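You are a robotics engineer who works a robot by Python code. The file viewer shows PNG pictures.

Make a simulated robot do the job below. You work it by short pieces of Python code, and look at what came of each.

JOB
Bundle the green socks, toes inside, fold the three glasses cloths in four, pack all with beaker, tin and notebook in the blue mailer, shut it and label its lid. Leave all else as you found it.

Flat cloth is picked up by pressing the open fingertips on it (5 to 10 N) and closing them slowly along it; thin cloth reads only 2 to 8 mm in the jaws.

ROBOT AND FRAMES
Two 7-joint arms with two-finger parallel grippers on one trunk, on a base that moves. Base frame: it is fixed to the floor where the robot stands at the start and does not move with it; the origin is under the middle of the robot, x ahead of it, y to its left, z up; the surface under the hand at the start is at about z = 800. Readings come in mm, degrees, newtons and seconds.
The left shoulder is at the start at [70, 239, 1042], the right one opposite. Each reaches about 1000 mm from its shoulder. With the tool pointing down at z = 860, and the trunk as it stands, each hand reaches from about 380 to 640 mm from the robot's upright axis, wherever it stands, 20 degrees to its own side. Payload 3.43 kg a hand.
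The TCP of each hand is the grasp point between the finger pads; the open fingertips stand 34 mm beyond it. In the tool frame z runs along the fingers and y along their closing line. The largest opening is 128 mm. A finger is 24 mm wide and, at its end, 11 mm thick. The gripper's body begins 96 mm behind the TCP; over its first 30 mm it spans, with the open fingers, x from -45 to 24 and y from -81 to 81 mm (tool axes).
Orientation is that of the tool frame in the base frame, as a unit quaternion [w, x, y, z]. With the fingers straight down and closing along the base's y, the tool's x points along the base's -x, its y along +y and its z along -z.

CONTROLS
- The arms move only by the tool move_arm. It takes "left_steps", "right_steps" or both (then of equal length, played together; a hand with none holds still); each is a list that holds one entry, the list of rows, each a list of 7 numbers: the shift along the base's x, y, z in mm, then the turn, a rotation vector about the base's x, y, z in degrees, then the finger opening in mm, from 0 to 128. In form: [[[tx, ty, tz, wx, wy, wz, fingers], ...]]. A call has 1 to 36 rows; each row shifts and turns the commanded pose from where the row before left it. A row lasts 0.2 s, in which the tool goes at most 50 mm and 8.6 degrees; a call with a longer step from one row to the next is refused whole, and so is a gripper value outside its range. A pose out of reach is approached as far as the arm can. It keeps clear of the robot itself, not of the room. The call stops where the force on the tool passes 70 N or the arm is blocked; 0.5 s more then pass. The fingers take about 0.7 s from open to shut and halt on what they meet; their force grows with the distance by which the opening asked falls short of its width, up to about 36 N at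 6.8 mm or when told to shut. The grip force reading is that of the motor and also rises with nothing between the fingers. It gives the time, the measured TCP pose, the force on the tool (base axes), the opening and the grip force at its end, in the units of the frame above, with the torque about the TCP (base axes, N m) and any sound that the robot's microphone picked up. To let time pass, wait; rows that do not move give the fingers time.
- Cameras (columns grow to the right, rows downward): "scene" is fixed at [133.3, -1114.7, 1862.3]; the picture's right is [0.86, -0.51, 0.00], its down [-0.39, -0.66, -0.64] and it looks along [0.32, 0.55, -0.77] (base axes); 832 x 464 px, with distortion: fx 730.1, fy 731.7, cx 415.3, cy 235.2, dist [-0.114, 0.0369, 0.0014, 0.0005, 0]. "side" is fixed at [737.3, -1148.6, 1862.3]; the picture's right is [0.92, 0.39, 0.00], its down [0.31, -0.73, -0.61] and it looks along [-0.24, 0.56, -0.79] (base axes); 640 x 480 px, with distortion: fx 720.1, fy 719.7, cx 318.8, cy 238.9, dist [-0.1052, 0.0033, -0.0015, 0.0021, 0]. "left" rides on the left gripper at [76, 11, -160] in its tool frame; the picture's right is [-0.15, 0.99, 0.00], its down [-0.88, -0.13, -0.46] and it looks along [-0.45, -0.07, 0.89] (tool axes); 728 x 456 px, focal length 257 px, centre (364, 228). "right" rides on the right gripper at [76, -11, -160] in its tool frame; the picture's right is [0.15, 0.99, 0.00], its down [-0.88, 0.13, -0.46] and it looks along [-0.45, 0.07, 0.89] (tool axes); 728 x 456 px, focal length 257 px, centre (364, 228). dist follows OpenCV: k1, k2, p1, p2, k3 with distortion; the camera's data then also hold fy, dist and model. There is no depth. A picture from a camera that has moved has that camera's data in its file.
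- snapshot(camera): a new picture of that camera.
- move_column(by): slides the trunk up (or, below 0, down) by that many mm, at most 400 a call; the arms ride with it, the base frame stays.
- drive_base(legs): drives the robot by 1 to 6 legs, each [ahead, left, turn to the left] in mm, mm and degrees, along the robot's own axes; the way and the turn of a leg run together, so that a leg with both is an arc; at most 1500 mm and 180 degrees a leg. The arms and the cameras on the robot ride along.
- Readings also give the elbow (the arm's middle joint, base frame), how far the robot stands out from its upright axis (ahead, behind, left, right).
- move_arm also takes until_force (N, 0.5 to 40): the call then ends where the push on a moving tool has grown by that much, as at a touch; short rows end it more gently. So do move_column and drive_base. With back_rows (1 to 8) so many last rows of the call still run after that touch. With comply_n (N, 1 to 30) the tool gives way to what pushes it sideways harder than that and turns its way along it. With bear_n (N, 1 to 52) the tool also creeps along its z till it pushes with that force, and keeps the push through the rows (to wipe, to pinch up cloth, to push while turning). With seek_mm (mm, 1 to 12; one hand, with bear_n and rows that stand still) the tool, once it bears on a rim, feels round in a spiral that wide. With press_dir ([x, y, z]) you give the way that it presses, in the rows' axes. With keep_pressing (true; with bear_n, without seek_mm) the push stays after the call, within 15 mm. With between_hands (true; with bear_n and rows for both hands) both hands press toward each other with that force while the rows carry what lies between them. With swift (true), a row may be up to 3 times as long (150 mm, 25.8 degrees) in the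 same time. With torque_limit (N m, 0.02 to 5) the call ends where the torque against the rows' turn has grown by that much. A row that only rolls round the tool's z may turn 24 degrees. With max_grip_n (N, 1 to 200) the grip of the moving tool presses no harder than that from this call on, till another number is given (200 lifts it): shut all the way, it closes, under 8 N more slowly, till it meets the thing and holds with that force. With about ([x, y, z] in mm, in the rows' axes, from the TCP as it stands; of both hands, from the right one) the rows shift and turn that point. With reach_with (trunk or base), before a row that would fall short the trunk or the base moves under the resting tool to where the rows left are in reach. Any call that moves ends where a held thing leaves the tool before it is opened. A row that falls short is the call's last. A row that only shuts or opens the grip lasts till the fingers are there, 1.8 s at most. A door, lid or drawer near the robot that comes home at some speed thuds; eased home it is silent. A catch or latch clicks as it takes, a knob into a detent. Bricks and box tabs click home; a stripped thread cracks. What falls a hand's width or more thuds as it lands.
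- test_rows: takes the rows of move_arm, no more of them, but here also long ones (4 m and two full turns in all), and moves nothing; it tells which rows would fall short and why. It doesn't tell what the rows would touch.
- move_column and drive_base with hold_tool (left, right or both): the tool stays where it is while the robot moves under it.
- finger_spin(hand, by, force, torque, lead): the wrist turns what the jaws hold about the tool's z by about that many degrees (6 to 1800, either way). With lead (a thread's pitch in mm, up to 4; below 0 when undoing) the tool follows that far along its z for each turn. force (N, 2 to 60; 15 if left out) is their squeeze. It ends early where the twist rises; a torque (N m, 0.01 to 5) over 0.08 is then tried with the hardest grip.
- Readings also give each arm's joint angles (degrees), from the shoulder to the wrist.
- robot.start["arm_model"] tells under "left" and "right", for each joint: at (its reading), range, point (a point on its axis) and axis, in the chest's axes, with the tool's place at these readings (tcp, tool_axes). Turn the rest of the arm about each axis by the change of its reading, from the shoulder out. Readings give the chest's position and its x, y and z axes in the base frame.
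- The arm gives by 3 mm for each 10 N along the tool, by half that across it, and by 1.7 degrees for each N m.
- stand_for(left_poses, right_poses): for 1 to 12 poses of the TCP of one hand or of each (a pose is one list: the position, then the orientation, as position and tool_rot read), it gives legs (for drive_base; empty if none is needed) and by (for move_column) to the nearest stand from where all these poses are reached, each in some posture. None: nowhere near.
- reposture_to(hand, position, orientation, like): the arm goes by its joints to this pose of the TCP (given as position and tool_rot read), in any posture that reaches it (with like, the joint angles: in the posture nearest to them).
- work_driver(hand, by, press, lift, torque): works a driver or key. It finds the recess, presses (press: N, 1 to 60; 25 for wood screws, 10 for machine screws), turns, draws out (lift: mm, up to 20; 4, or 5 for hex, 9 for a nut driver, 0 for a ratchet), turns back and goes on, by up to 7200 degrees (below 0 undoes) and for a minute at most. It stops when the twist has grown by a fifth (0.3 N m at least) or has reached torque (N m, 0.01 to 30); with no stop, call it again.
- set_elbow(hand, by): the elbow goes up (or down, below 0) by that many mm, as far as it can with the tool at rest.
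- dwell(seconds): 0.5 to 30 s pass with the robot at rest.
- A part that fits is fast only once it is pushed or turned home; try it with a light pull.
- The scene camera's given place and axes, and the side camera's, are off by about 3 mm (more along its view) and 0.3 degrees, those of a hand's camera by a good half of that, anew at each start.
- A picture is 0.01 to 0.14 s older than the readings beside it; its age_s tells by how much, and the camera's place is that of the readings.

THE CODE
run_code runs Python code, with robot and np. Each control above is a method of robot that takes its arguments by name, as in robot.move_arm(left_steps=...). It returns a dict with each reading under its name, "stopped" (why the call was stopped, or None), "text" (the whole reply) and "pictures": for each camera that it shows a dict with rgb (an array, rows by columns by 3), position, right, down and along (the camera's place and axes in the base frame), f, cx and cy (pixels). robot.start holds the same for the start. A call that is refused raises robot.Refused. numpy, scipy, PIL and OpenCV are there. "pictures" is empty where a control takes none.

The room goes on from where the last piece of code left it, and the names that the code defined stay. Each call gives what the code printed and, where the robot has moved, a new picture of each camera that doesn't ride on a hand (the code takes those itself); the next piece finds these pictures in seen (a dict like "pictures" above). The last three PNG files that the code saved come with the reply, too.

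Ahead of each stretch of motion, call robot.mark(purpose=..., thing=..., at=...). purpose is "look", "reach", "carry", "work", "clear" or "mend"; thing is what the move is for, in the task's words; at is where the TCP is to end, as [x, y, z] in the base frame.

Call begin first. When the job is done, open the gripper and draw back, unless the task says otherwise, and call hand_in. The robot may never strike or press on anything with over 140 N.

Request:
begin()

```text
The code runs in /workdir/runs/start0.
clock: 0.0
left_position: [644.3, -83.0, 976.5]
left_tool_rot: [-0.001, -0.001, 1.0, 0.001]
left_wrist_force: [0.0, 0.0, 0.0]
left_wrist_torque: [0.0, 0.0, 0.0]
left_gripper_width: 128.1
left_grasp_force: 0.0
left_joint angles: [106.2, 0.8, -88.8, 66.8, 104.3, -97.5, 67.1]
left_elbow: [482.0, 213.0, 1161.9]
right_position: [394.1, -456.0, 997.1]
right_tool_rot: [-0.001, 0.0, 1.0, 0.001]
right_wrist_force: [0.0, 0.0, 0.0]
right_wrist_torque: [0.0, 0.0, 0.0]
right_gripper_width: 128.1
right_grasp_force: 0.1
right_joint angles: [3.7, 122.8, 5.0, 122.8, 122.4, -79.8, 30.2]
right_elbow: [87.0, -598.0, 1278.1]
trunk travel left (down, up): [-522.0, 418.0]
robot x, y, heading: [-3.1, -0.3, 0.1]
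stands out: [700.0, 300.0, 300.0, 690.0]
chest position: [3.6, -2.1, 1041.7]
chest axes: [[1.0, 0.0001, -0.0034], [-0.0001, 1.0, 0.0021], [0.0034, -0.0021, 1.0]]
at 0 s; pictures: scene, side
```

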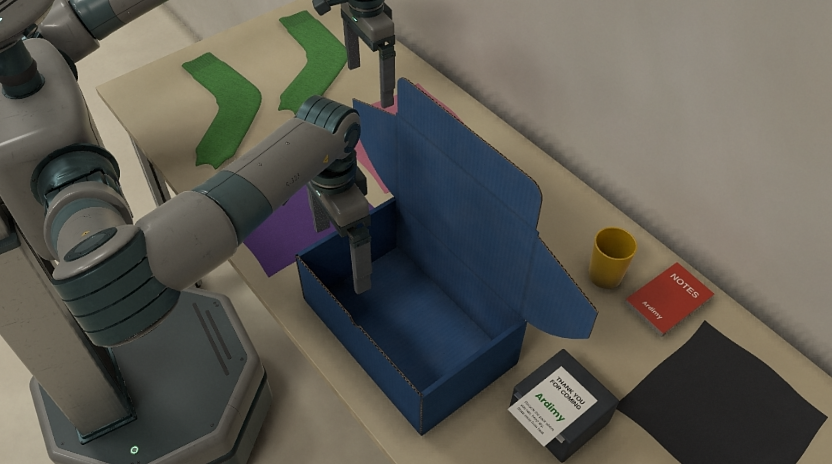

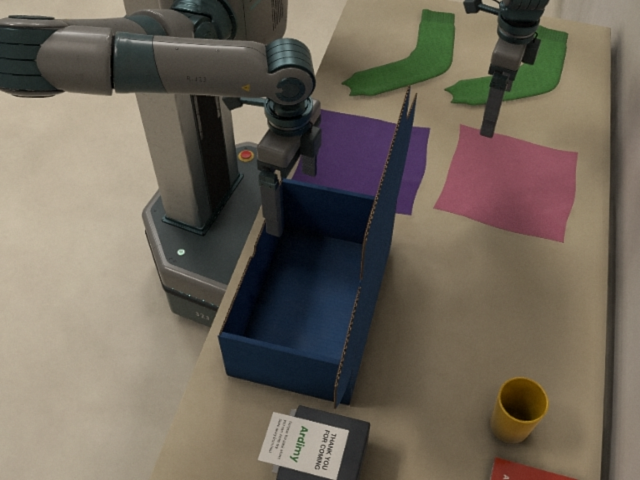

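```python
import numpy as np, cv2, json
from PIL import Image
print(robot.start.keys())
for k,v in robot.start.items():
    if k not in ('pictures',): print(k, v)
P={}
for c in ['scene','side','left','right']:
    r=robot.snapshot(camera=c)
    P[c]=r['pictures'][c]
    print(c,{k:v for k,v in P[c].items() if k!='rgb'})
def save(p,name,s=1,crop=None):
    im=p['rgb'] if isinstance(p,dict) else p
    if crop: im=im[crop[1]:crop[3],crop[0]:crop[2]]
    im=Image.fromarray(np.asarray(im).astype(np.uint8))
    if s!=1: im=im.resize((int(im.width*s),int(im.height*s)),Image.LANCZOS)
    im.save(name)
save(P['left'],'l.png',2);save(P['right'],'r.png',2);save(P['scene'],'s.png',2)
```

```text
dict_keys(['stopped', 'text', 'clock', 'left_position', 'left_tool_rot', 'left_wrist_force', 'left_wrist_torque', 'left_gripper_width', 'left_grasp_force', 'left_joint angles', 'left_elbow', 'right_position', 'right_tool_rot', 'right_wrist_force', 'right_wrist_torque', 'right_gripper_width', 'right_grasp_force', 'right_joint angles', 'right_elbow', 'trunk travel left (down, up)', 'robot x, y, heading', 'stands out', 'chest position', 'chest axes', 'pictures', 'arm_model'])
stopped None
text clock: 0.0
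left_position: [644.3, -83.0, 976.5]
left_tool_rot: [-0.001, -0.001, 1.0, 0.001]
left_wrist_force: [0.0, 0.0, 0.0]
left_wrist_torque: [0.0, 0.0, 0.0]
left_gripper_width: 128.1
left_grasp_force: 0.0
left_joint angles: [106.2, 0.8, -88.8, 66.8, 104.3, -97.5, 67.1]
left_elbow: [482.0, 213.0, 1161.9]
right_position: [394.1, -456.0, 997.1]
right_tool_rot: [-0.001, 0.0, 1.0, 0.001]
right_wrist_force: [0.0, 0.0, 0.0]
right_wrist_torque: [0.0, 0.0, 0.0]
right_gripper_width: 128.1
right_grasp_force: 0.1
right_joint angles: [3.7, 122.8, 5.0, 122.8, 122.4, -79.8, 30.2]
right_elbow: [87.0, -598.0, 1278.1]
trunk travel left (down, up): [-522.0, 418.0]
robot x, y, heading: [-3.1, -0.3, 0.1]
stands out: [700.0, 300.0, 300.0, 690.0]
chest position: [3.6, -2.1, 1041.7]
chest axes: [[1.0, 0.0001, -0.0034], [-0.0001, 1.0, 0.0021], [0.0034, -0.0021, 1.0]]
clock 0.0
left_position [644.3, -83.0, 976.5]
left_tool_rot [-0.001, -0.001, 1.0, 0.001]
left_wrist_force [0.0, 0.0, 0.0]
left_wrist_torque [0.0, 0.0, 0.0]
left_gripper_width 128.1
left_grasp_force 0.0
left_joint angles [106.2, 0.8, -88.8, 66.8, 104.3, -97.5, 67.1]
left_elbow [482.0, 213.0, 1161.9]
right_position [394.1, -456.0, 997.1]
right_tool_rot [-0.001, 0.0, 1.0, 0.001]
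right_wrist_force [0.0, 0.0, 0.0]
right_wrist_torque [0.0, 0.0, 0.0]
right_gripper_width 128.1
right_grasp_force 0.1
right_joint angles [3.7, 122.8, 5.0, 122.8, 122.4, -79.8, 30.2]
right_elbow [87.0, -598.0, 1278.1]
trunk travel left (down, up) [-522.0, 418.0]
robot x, y, heading [-3.1, -0.3, 0.1]
stands out [700.0, 300.0, 300.0, 690.0]
chest position [3.6, -2.1, 1041.7]
chest axes [[1.0, 0.0001, -0.0034], [-0.0001, 1.0, 0.0021], [0.0034, -0.0021, 1.0]]
arm_model {'left': {'at': [106.2, 0.85, -88.76, 66.75, 104.31, -97.54, 67.11], 'range': [[-66.0, 170.0], [-23.0, 147.0], [-147.0, 147.0], [2.0, 144.0], [-164.0, 164.0], [-115.0, 115.0], [-172.0, 172.0]], 'point': [[66.4, 165.4, 0.2], [66.4, 241.6, 0.1], [189.7, 243.6, 36.4], [477.6, 215.5, 121.9], [547.8, 130.6, 144.7], [636.2, -78.2, 175.9], [636.5, -78.4, 120.9]], 'axis': [[0.0, -1.0, 0.0021], [-0.2824, 0.002, 0.9593], [-0.9592, -0.0153, -0.2823], [0.2826, -0.0237, -0.9589], [-0.386, 0.9124, -0.1363], [-0.9207, -0.3901, -0.004], [-0.0057, 0.0032, 1.0]], 'slides': [False, False, False, False, False, False, False], 'tcp': [637.5, -79.0, -60.1], 'tool_axes': [[-1.0, -0.0014, -0.0057], [-0.0013, 1.0, -0.0032], [0.0057, -0.0032, -1.0]]}, 'right': {'at': [3.69, 122.75, 5.04, 122.76, 122.39, -79.8, 30.23], 'range': [[-66.0, 170.0], [-23.0, 147.0], [-147.0, 147.0], [2.0, 144.0], [-164.0, 164.0], [-115.0, 115.0], [-172.0, 172.0]], 'point': [[66.4, -161.1, 0.9], [66.4, -237.3, 1.1], [61.7, -345.2, 70.7], [83.0, -595.6, 237.7], [191.1, -564.5, 236.2], [386.0, -451.2, 196.4], [386.3, -451.4, 141.4]], 'axis': [[0.0, -1.0, 0.0021], [-0.9977, -0.0001, -0.0679], [-0.0367, -0.8399, 0.5415], [-0.1445, 0.5406, 0.8288], [0.8514, 0.4947, -0.1743], [0.5032, -0.8642, 0.005], [0.0051, -0.0029, -1.0]], 'slides': [False, False, False, False, False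, False, False], 'tcp': [387.2, -451.9, -39.6], 'tool_axes': [[-1.0, 0.0004, -0.0051], [0.0004, 1.0, -0.0029], [0.0051, -0.0029, -1.0]]}}
scene {'position': array([  133.3, -1114.7,  1862.3]), 'right': array([ 0.8618, -0.5072,  0.    ]), 'down': array([-0.3896, -0.6619, -0.6404]), 'along': array([ 0.3248,  0.5519, -0.7681]), 'f': 730.1, 'cx': 415.3, 'cy': 235.2, 'fy': 731.7, 'dist': array([-0.114 ,  0.0369,  0.0014,  0.0005,  0.    ]), 'model': 'radial', 'age_s': 0.076}
side {'position': array([  737.3, -1148.6,  1862.3]), 'right': array([0.92  , 0.3918, 0.    ]), 'down': array([ 0.3097, -0.7272, -0.6126]), 'along': array([-0.24  ,  0.5637, -0.7904]), 'f': 720.1, 'cx': 318.8, 'cy': 238.9, 'fy': 719.7, 'dist': array([-0.1052,  0.0033, -0.0015,  0.0021,  0.    ]), 'model': 'radial', 'age_s': 0.066}
left {'position': array([ 569.6,  -72.5, 1135.8]), 'right': array([1.448e-01, 9.894e-01, 6.000e-04]), 'down': array([ 0.8811, -0.1292,  0.455 ]), 'along': array([ 0.4503, -0.0654, -0.8904]), 'f': 256.6, 'cx': 364.0, 'cy': 228.0, 'age_s': 0.081}
right {'position': array([ 318.4, -468.4, 1156.9]), 'right': array([-0.1462,  0.9893,  0.0011]), 'down': array([0.8811, 0.1297, 0.4548]), 'along': array([ 0.4497,  0.0675, -0.8907]), 'f': 256.6, 'cx': 364.0, 'cy': 228.0, 'age_s': 0.074}
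at 0 s; pictures: l.png, r.png, s.png
```

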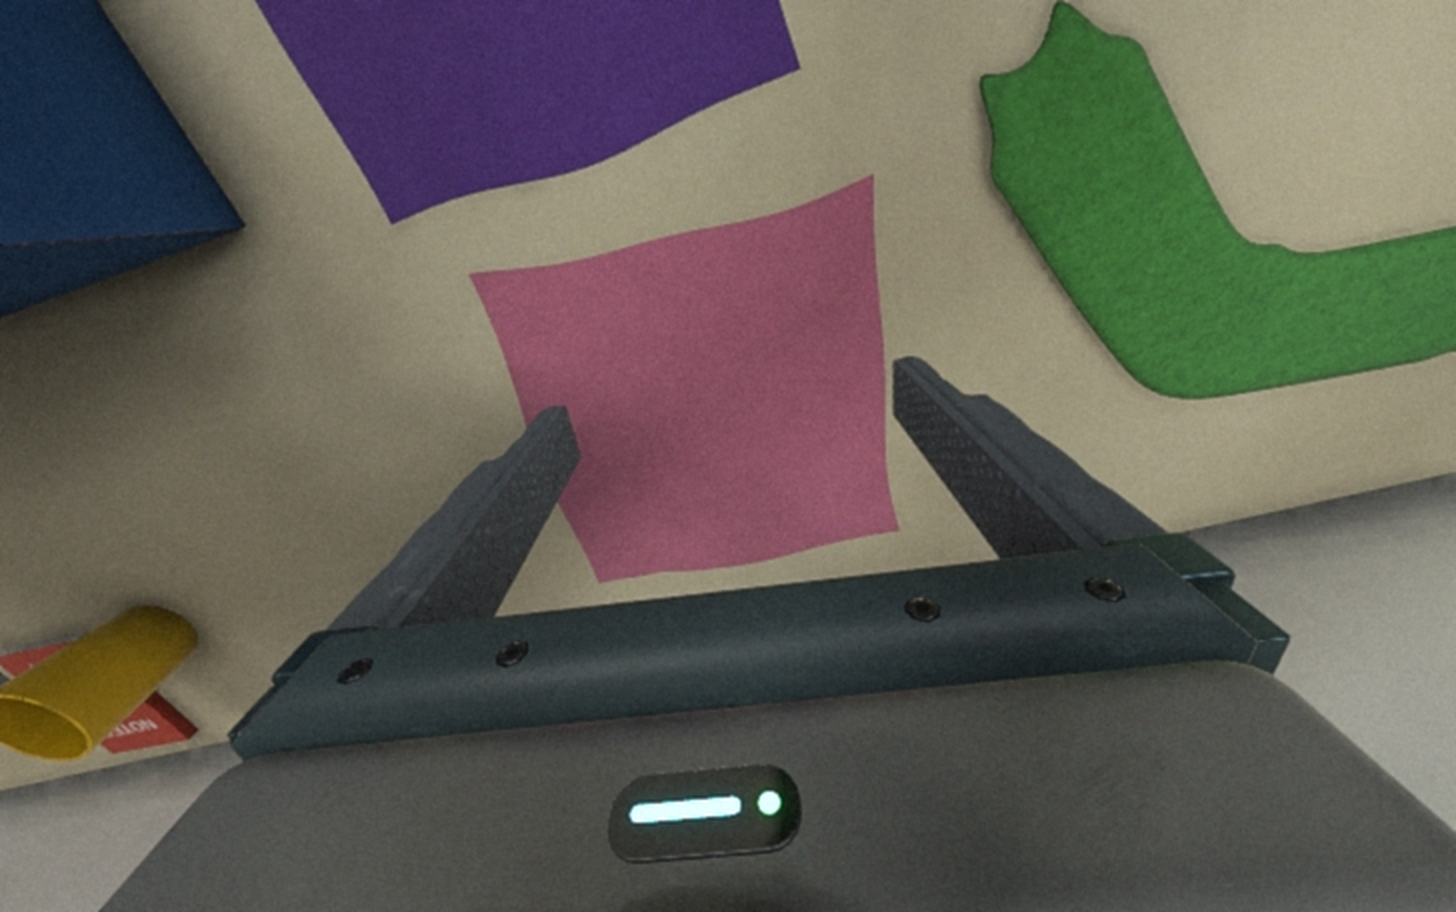

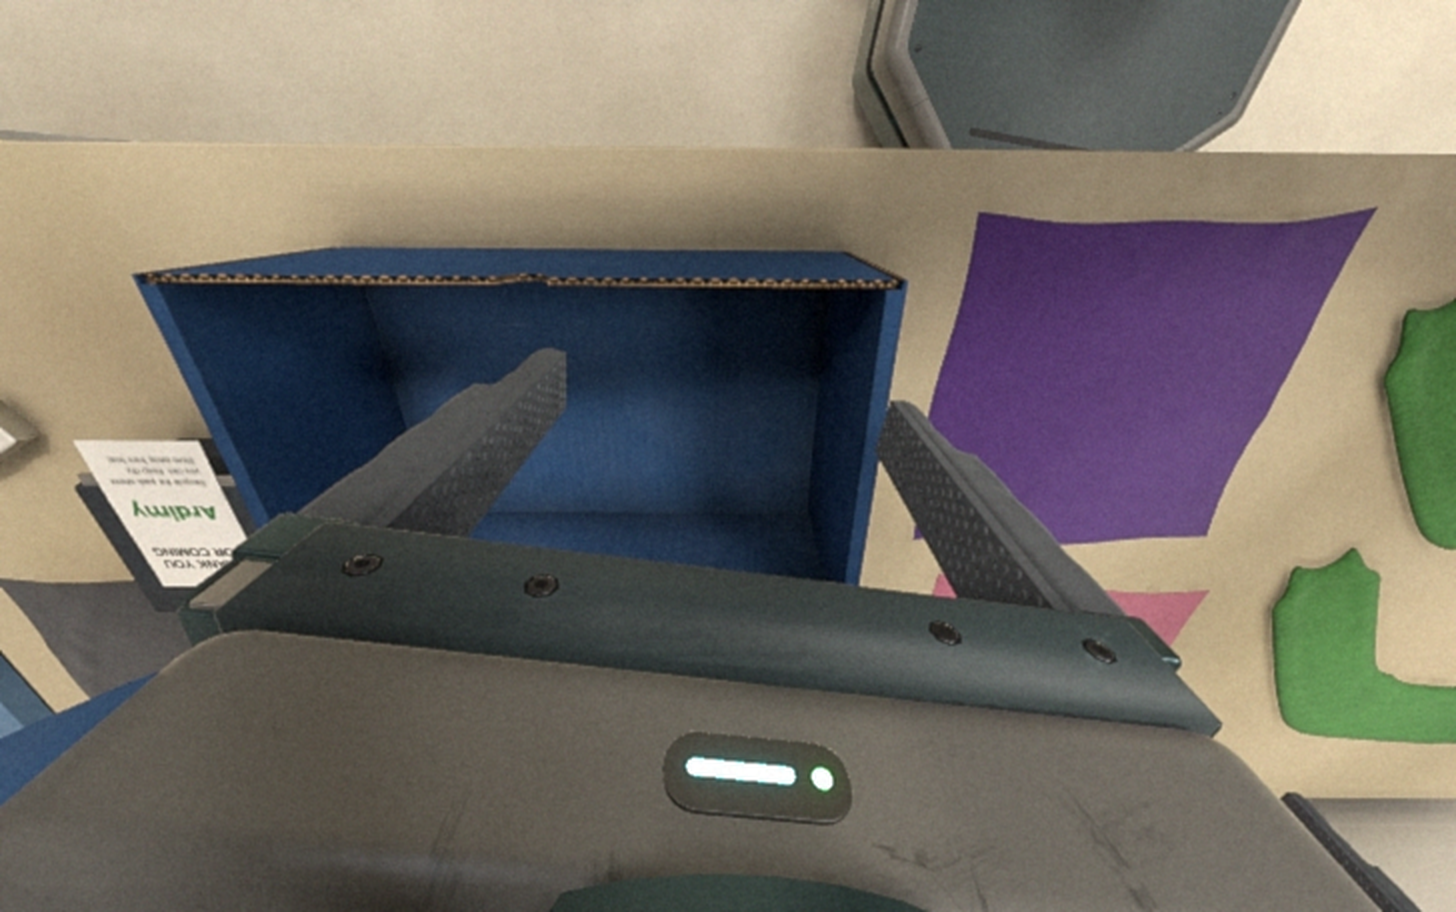

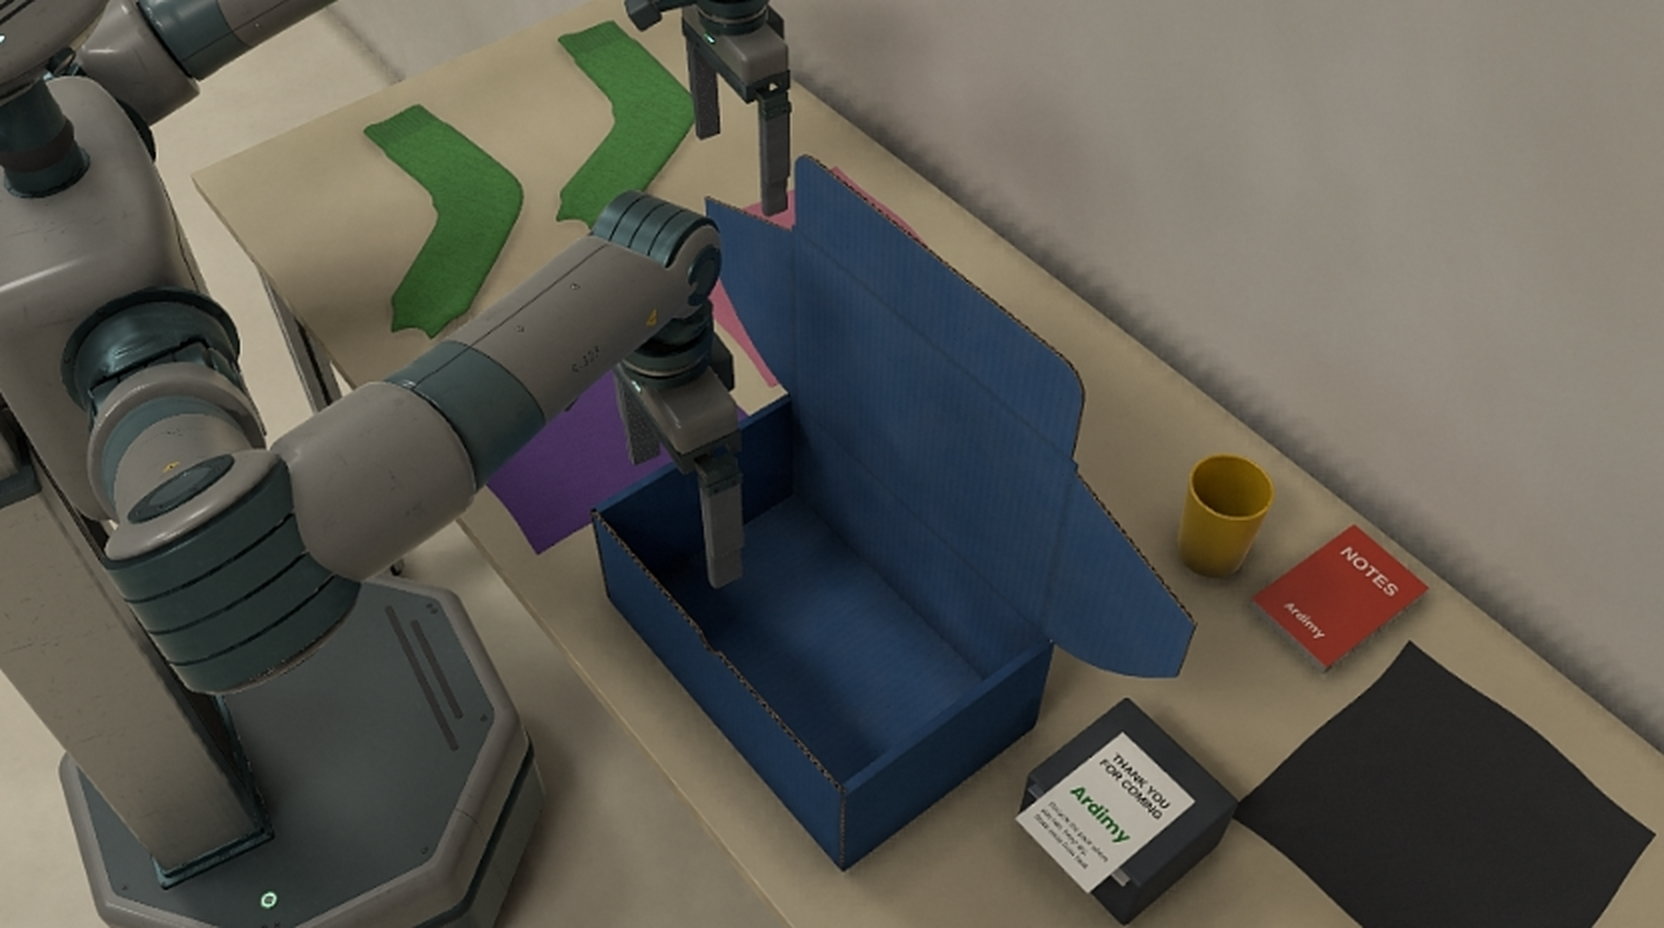

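```python
from scipy.spatial.transform import Rotation as Rot
def K(p): return np.array([[p['f'],0,p['cx']],[0,p.get('fy',p['f']),p['cy']],[0,0,1.]])
def D(p): return np.array(p.get('dist',np.zeros(5)),float)
def Rc(p): return np.array([p['right'],p['down'],p['along']],float)
def proj(p,X):
    X=np.atleast_2d(np.array(X,float))
    c=(X-p['position'])@Rc(p).T
    x=c[:,0]/c[:,2];y=c[:,1]/c[:,2]
    k1,k2,p1,p2,k3=D(p);r2=x*x+y*y
    rad=1+k1*r2+k2*r2**2+k3*r2**3
    xd=x*rad+2*p1*x*y+p2*(r2+2*x*x);yd=y*rad+p1*(r2+2*y*y)+2*p2*x*y
    k=K(p)
    uv=np.stack([k[0,0]*xd+k[0,2],k[1,1]*yd+k[1,2]],1)
    uv[c[:,2]<=1]=-1e4
    if D(p).any(): uv[r2>1.0]=-1e4
    return uv
def ray(p,uv):
    n=cv2.undistortPoints(np.array([[uv]],float),K(p),D(p))[0,0]
    d=np.array([n[0],n[1],1])@Rc(p);return d/np.linalg.norm(d)
def onz(p,uv,z=800):
    d=ray(p,uv);return p['position']+d*(z-p['position'][2])/d[2]
def tri(*obs):
    A=np.zeros((3,3));b=np.zeros(3)
    for p,uv in obs:
        d=ray(p,uv);M=np.eye(3)-np.outer(d,d);A+=M;b+=M@p['position']
    X=np.linalg.solve(A,b)
    return X,[float(np.round(np.linalg.norm(proj(p,X)[0]-uv),1)) for p,uv in obs]
def ortho(p,x0,x1,y0,y1,z=800,s=1.,grid=50,gain=1):
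    # up = +x, left = +y
    xs=x1-np.arange(int((x1-x0)*s))/s; ys=y1-np.arange(int((y1-y0)*s))/s
    XX,YY=np.meshgrid(xs,ys,indexing='ij')
    uv=proj(p,np.stack([XX.ravel(),YY.ravel(),np.full(XX.size,z)],1)).astype(np.float32)
    im=cv2.remap(np.asarray(p['rgb']).astype(np.uint8),uv[:,0].reshape(XX.shape),uv[:,1].reshape(XX.shape),cv2.INTER_CUBIC)
    if gain!=1: im=np.clip(255*(im/255.)**(1/gain),0,255).astype(np.uint8)
    if grid:
        ov=im.copy()
        for x in np.arange(np.ceil(x0/grid)*grid,x1,grid):
            r=int(round((x1-x)*s));cv2.line(ov,(0,r),(im.shape[1],r),(255,255,255),1)
        for y in np.arange(np.ceil(y0/grid)*grid,y1,grid):
            c=int(round((y1-y)*s));cv2.line(ov,(c,0),(c,im.shape[0]),(255,255,255),1)
        im=cv2.addWeighted(ov,.3,im,.7,0)
        for x in np.arange(np.ceil(x0/grid)*grid,x1,grid):
            r=int(round((x1-x)*s));cv2.putText(im,str(int(x)),(2,r-2),0,.4,(255,255,0),1)
        for y in np.arange(np.ceil(y0/grid)*grid,y1,grid):
            c=int(round((y1-y)*s));cv2.putText(im,str(int(y)),(c+2,12),0,.4,(255,255,0),1)
    return im
np.set_printoptions(precision=1,suppress=True)
P0=dict(P)
save(ortho(P['scene'],200,900,-1300,600,grid=100,s=.9),'a.png')
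save(ortho(P['side'],200,900,-1300,600,grid=100,s=.9),'b.png')
save(ortho(P['right'],200,900,-1300,600,grid=100,s=.9),'c.png')
```

```text
at 0 s; pictures: a.png, b.png, c.png
```

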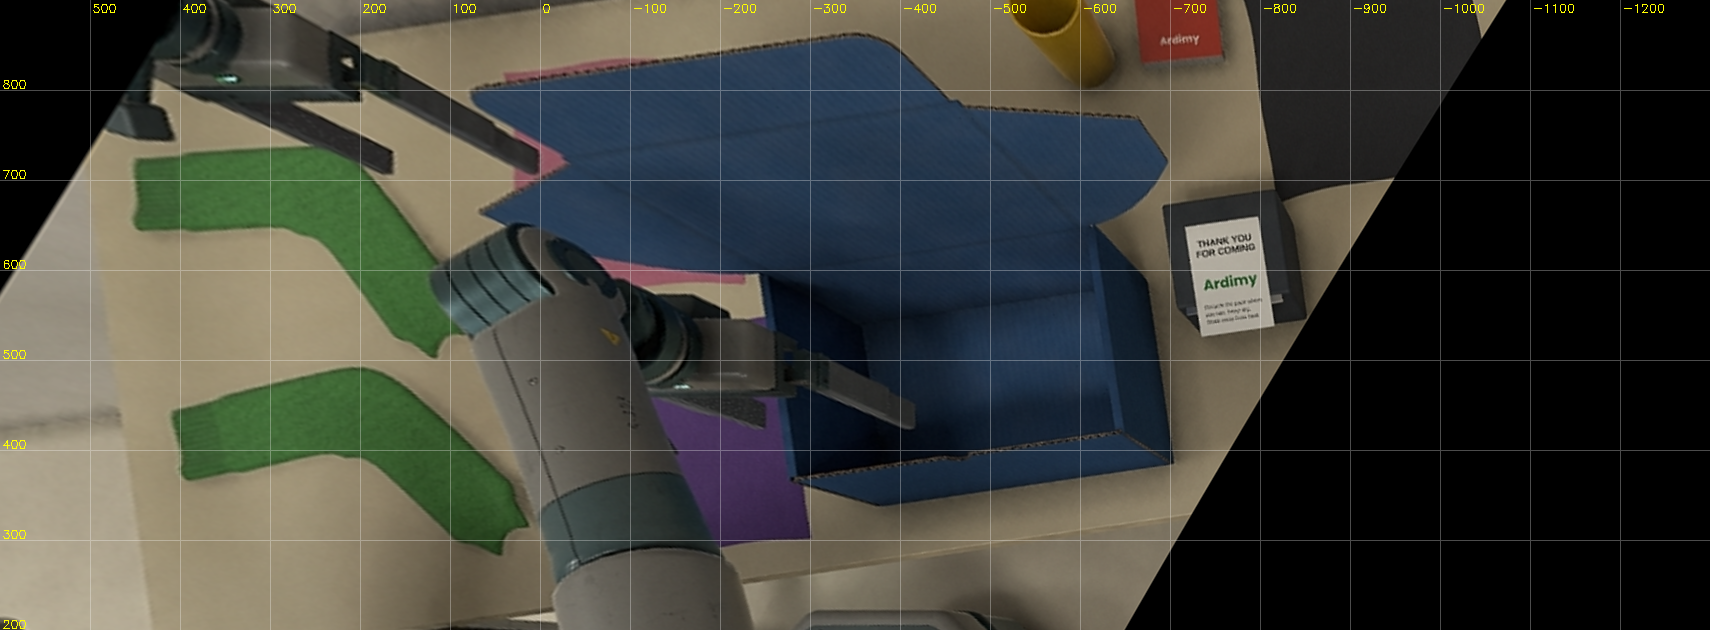

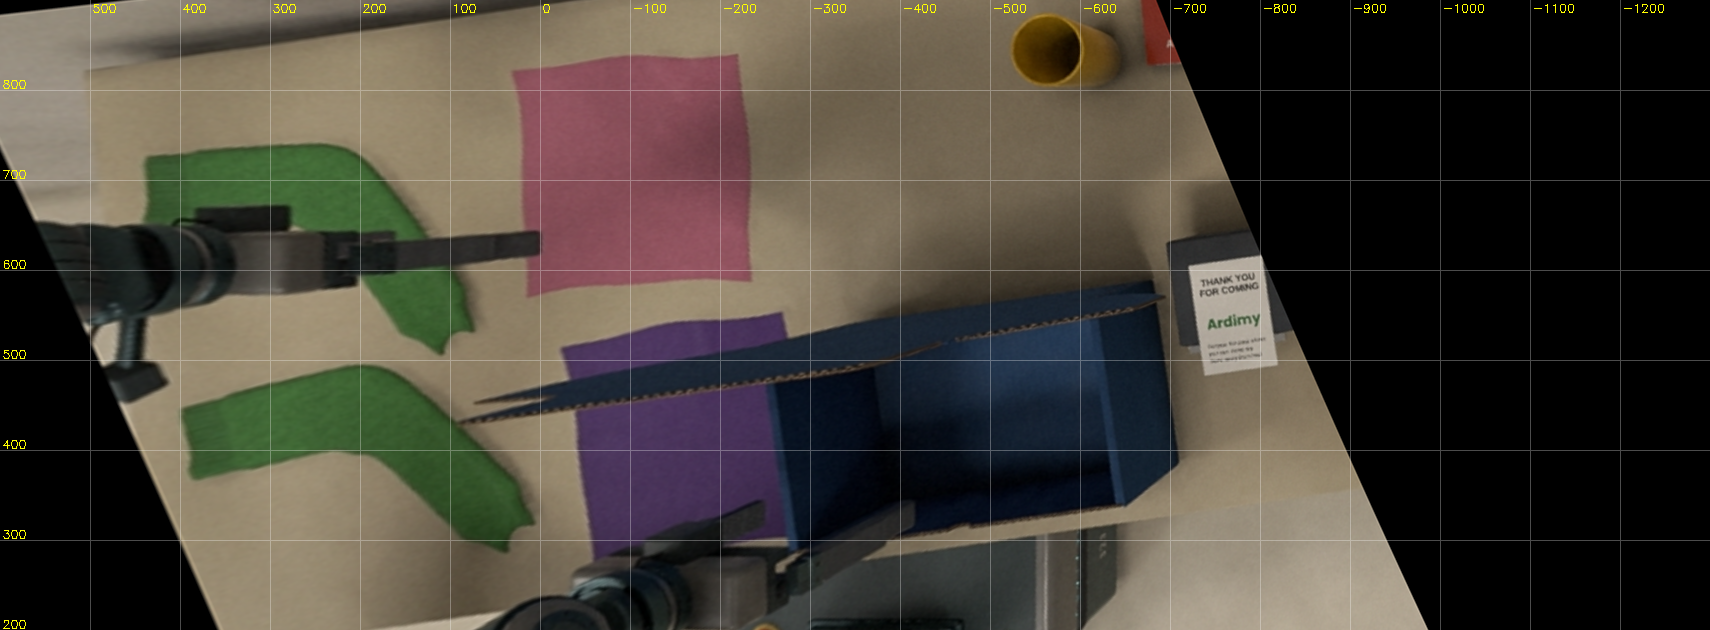

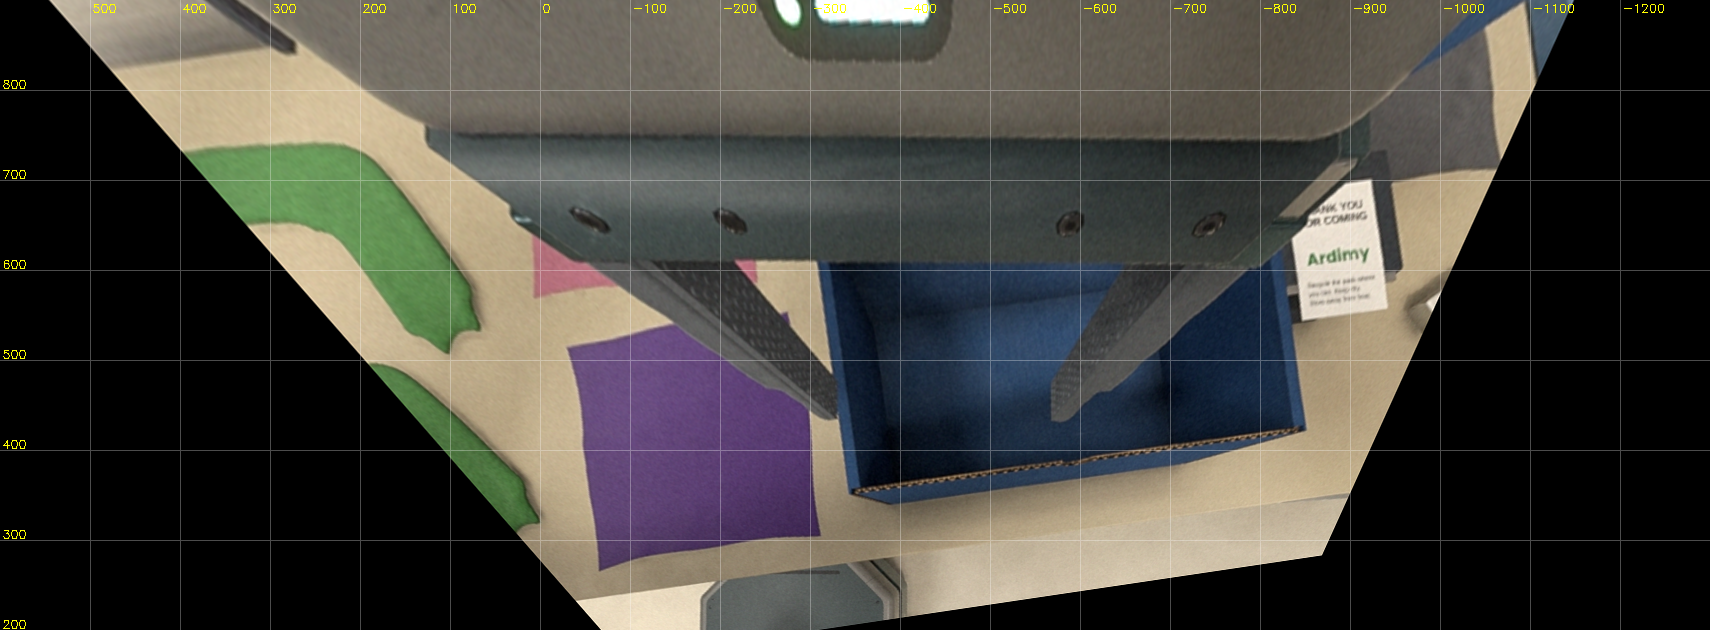

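```python
def multi(c,n=6):
    ps=[robot.snapshot(camera=c)['pictures'][c] for i in range(n)]
    p=dict(ps[-1]);p['rgb']=np.mean([q['rgb'].astype(float) for q in ps],0).round().astype(np.uint8);return p
for c in ['scene','side','left','right']: P0[c]=multi(c)
a=ortho(P0['scene'],250,800,-30,500,s=1.5);b=ortho(P0['side'],250,800,-30,500,s=1.5)
save(np.hstack([a,b]),'a.png')
save(P0['side'],'b.png',2.2)
save(ortho(P0['left'],250,900,-300,500,s=1.5),'c.png')
print([m for m in dir(robot) if not m.startswith('_')])
print(robot.move_arm.__doc__)
```

```text
['Refused', 'start']
None
at 0 s; pictures: a.png, b.png, c.png
```

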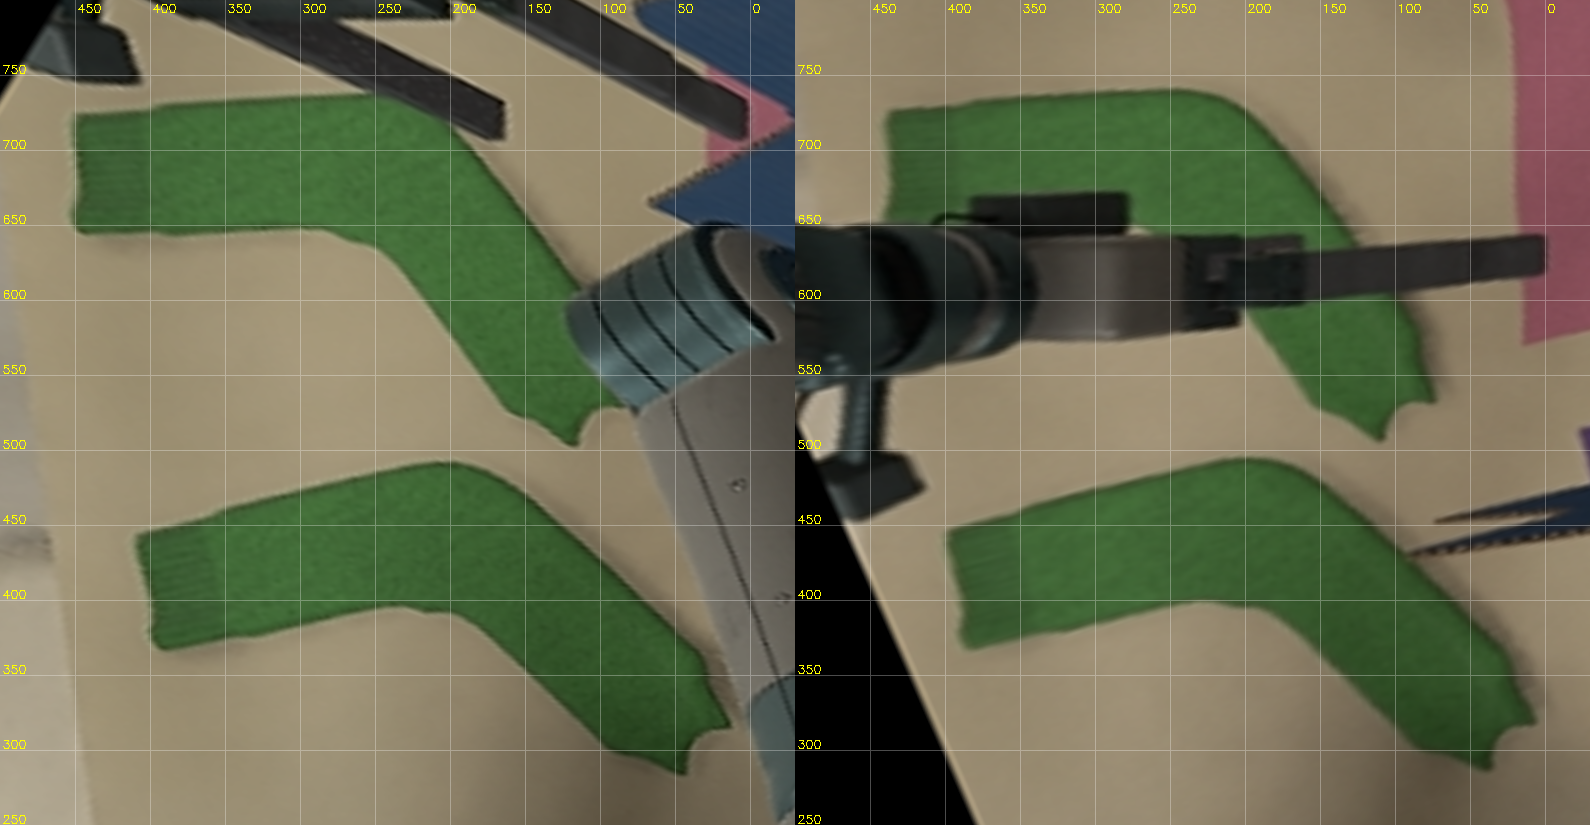

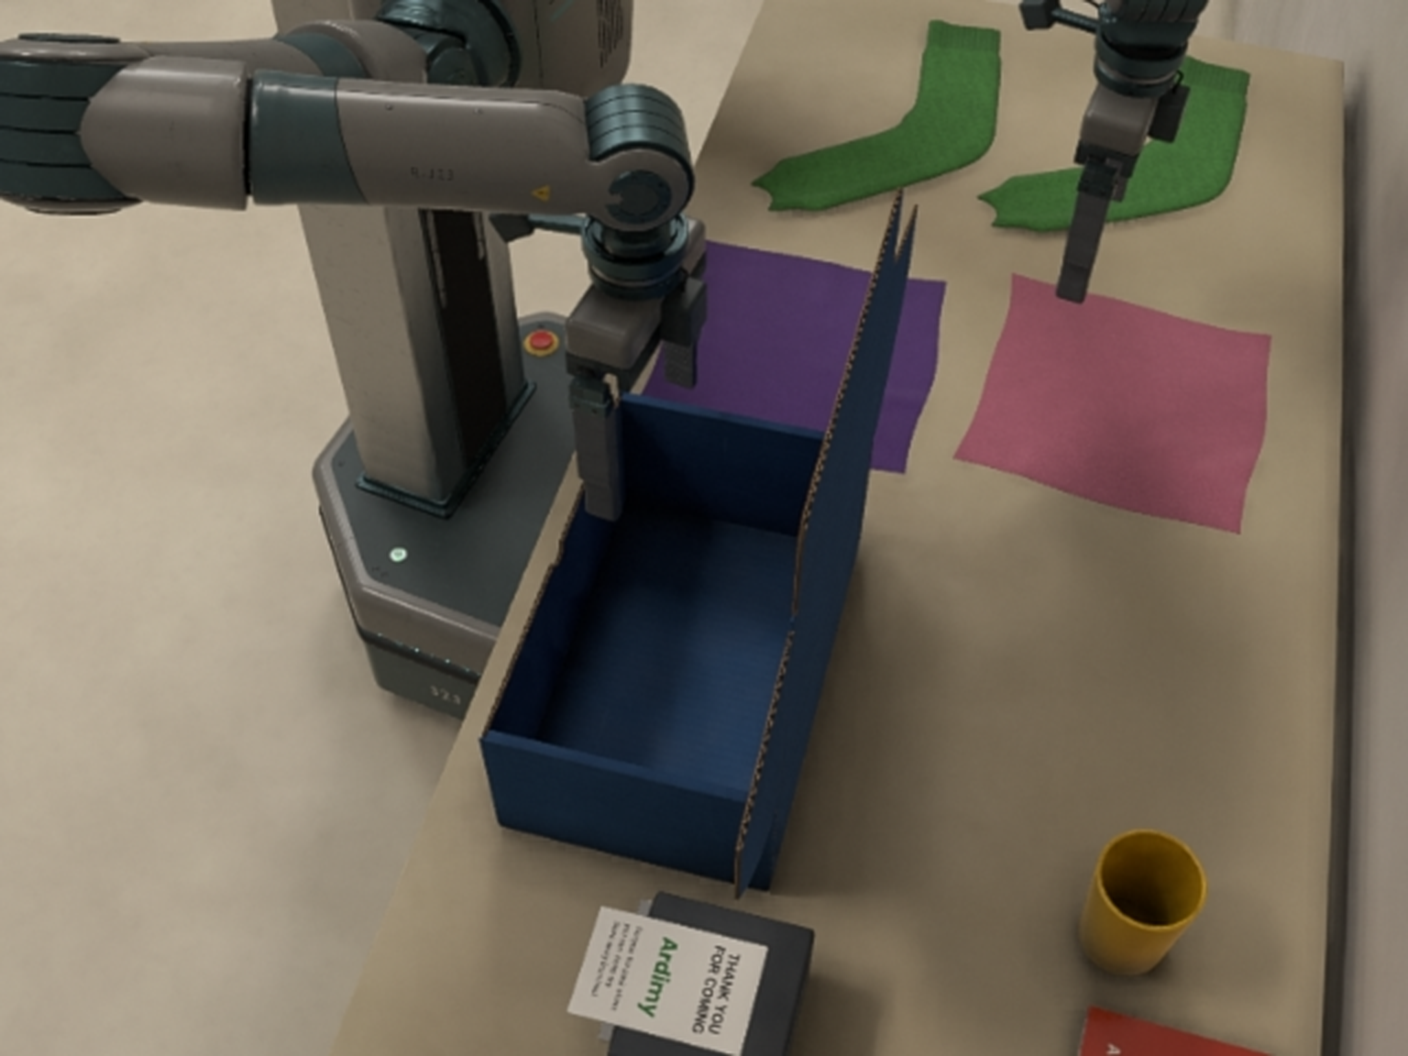

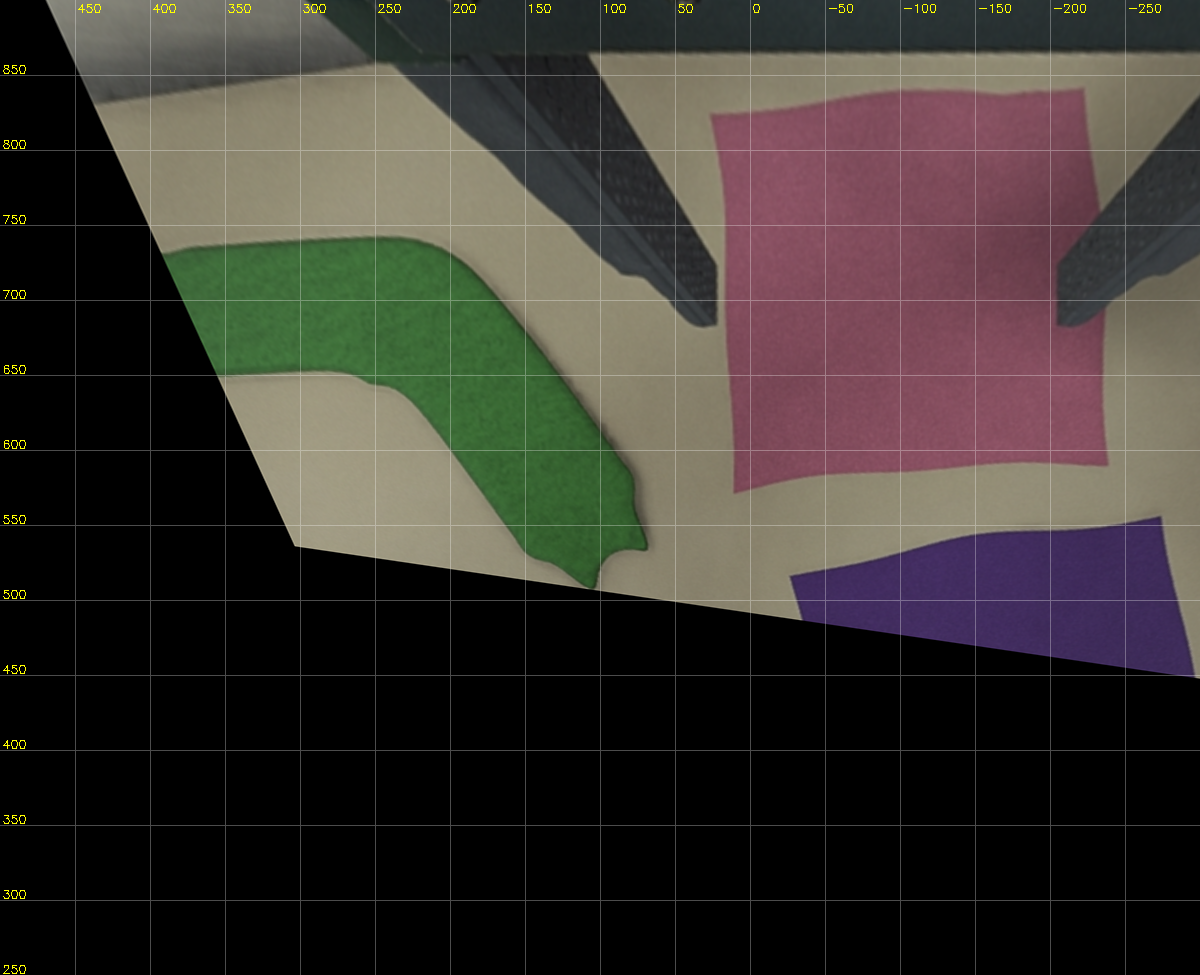

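```python
S,Sd,L_,R_=P0['scene'],P0['side'],P0['left'],P0['right']
def sc(u,v,k=2): return (S,((u+.5)/k-.5,(v+.5)/k-.5))
def sd(u,v,k=2.2): return (Sd,((u+.5)/k-.5,(v+.5)/k-.5))
def rr(u,v,k=2): return (R_,((u+.5)/k-.5,(v+.5)/k-.5))
def ll(u,v,k=2): return (L_,((u+.5)/k-.5,(v+.5)/k-.5))
pts={'FRtop':[sc(843,789),sd(481,739),rr(134,274)],'FLtop':[sc(593,511),rr(906,282)],'FRbot':[sc(843,870),sd(501,827),rr(336,247)],'FLbot':[sc(608,597),rr(848,252)],
'BRbot':[sc(1035,727),sd(771,888)],'lidR':[sc(1077,465),sd(793,630)],'wingL':[sc(706,198),sd(900,188)],'tuckL':[sc(800,156),sd(915,205)],
'wingR1':[sc(1195,624),sd(737,850)],'wingR2':[sc(1177,676),sd(738,896)],'beakertop':[sc(1230,487),sd(1150,880)],
'label1':[sc(1017,819),sd(601,907),rr(217,440)],'label2':[sc(1090,892),sd(568,1009),rr(74,440)],'label3':[sc(1123,732),sd(768,947)],
'col':[sc(272,838),sd(446,518)],'nb':[sc(1254,595),sd(1090,1009)],'pinkFL':[sc(835,167),sd(1270,336),ll(899,530)]}
for k,o in pts.items(): print(k,*tri(*o))
print('BLbot',onz(*ll(244,225)))
for u in [(0,141),(700,148),(1456,155)]: print('edge',onz(*rr(*u)))
print('corner',onz(*sc(192,176)),onz(*sd(1343,62)))
save(np.clip(255*(S['rgb']/255.)**.6,0,255),'a.png',4,(280,60,620,450))
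save(np.clip(255*(Sd['rgb']/255.)**.6,0,255),'b.png',4,(200,70,440,420))
save(np.clip(255*(R_['rgb']/255.)**.6,0,255),'c.png',3.5,(0,100,480,380))
```

```text
FRtop [ 385.6 -706.8  932.1] [3.5, 3.2, 4.0]
FLtop [ 337.4 -392.9  942.2] [0.9, 2.0]
FRbot [ 386.1 -709.1  804.6] [2.8, 2.6, 2.5]
FLbot [ 336.7 -390.3  819.5] [1.2, 1.9]
BRbot [ 590.1 -674.1  795.5] [0.4, 0.5]
lidR [ 588.5 -665.  1122.2] [2.4, 2.6]
wingL [ 516.3 -261.2 1098. ] [1.8, 1.9]
tuckL [ 553.4 -358.6 1181.5] [3.5, 3.6]
wingR1 [ 603.4 -783.2 1075.9] [1.8, 2.0]
wingR2 [ 604.2 -781.7 1011.6] [0.9, 1.0]
beakertop [ 836.2 -607.1  883.9] [1.8, 2.1]
label1 [ 500.3 -762.9  868.2] [1.9, 1.5, 0.9]
label2 [ 510.3 -839.7  875.3] [1.9, 1.6, 3.0]
label3 [ 614.2 -745.5  869.7] [1.6, 1.8]
col [ -61.3 -116.3  254.8] [1.2, 1.1]
nb [ 829.  -674.7  806.8] [2.7, 3.1]
pinkFL [817.6  27.4 805.7] [2.7, 2.0, 1.7]
BLbot [ 543.9 -360.8  800. ]
edge [ 353.6 -899.8  800. ]
edge [ 296.4 -488.5  800. ]
edge [233.5 -38.2 800. ]
corner [163.3 419.3 800. ] [821.7 505.4 800. ]
at 0 s; pictures: a.png, b.png, c.png
```

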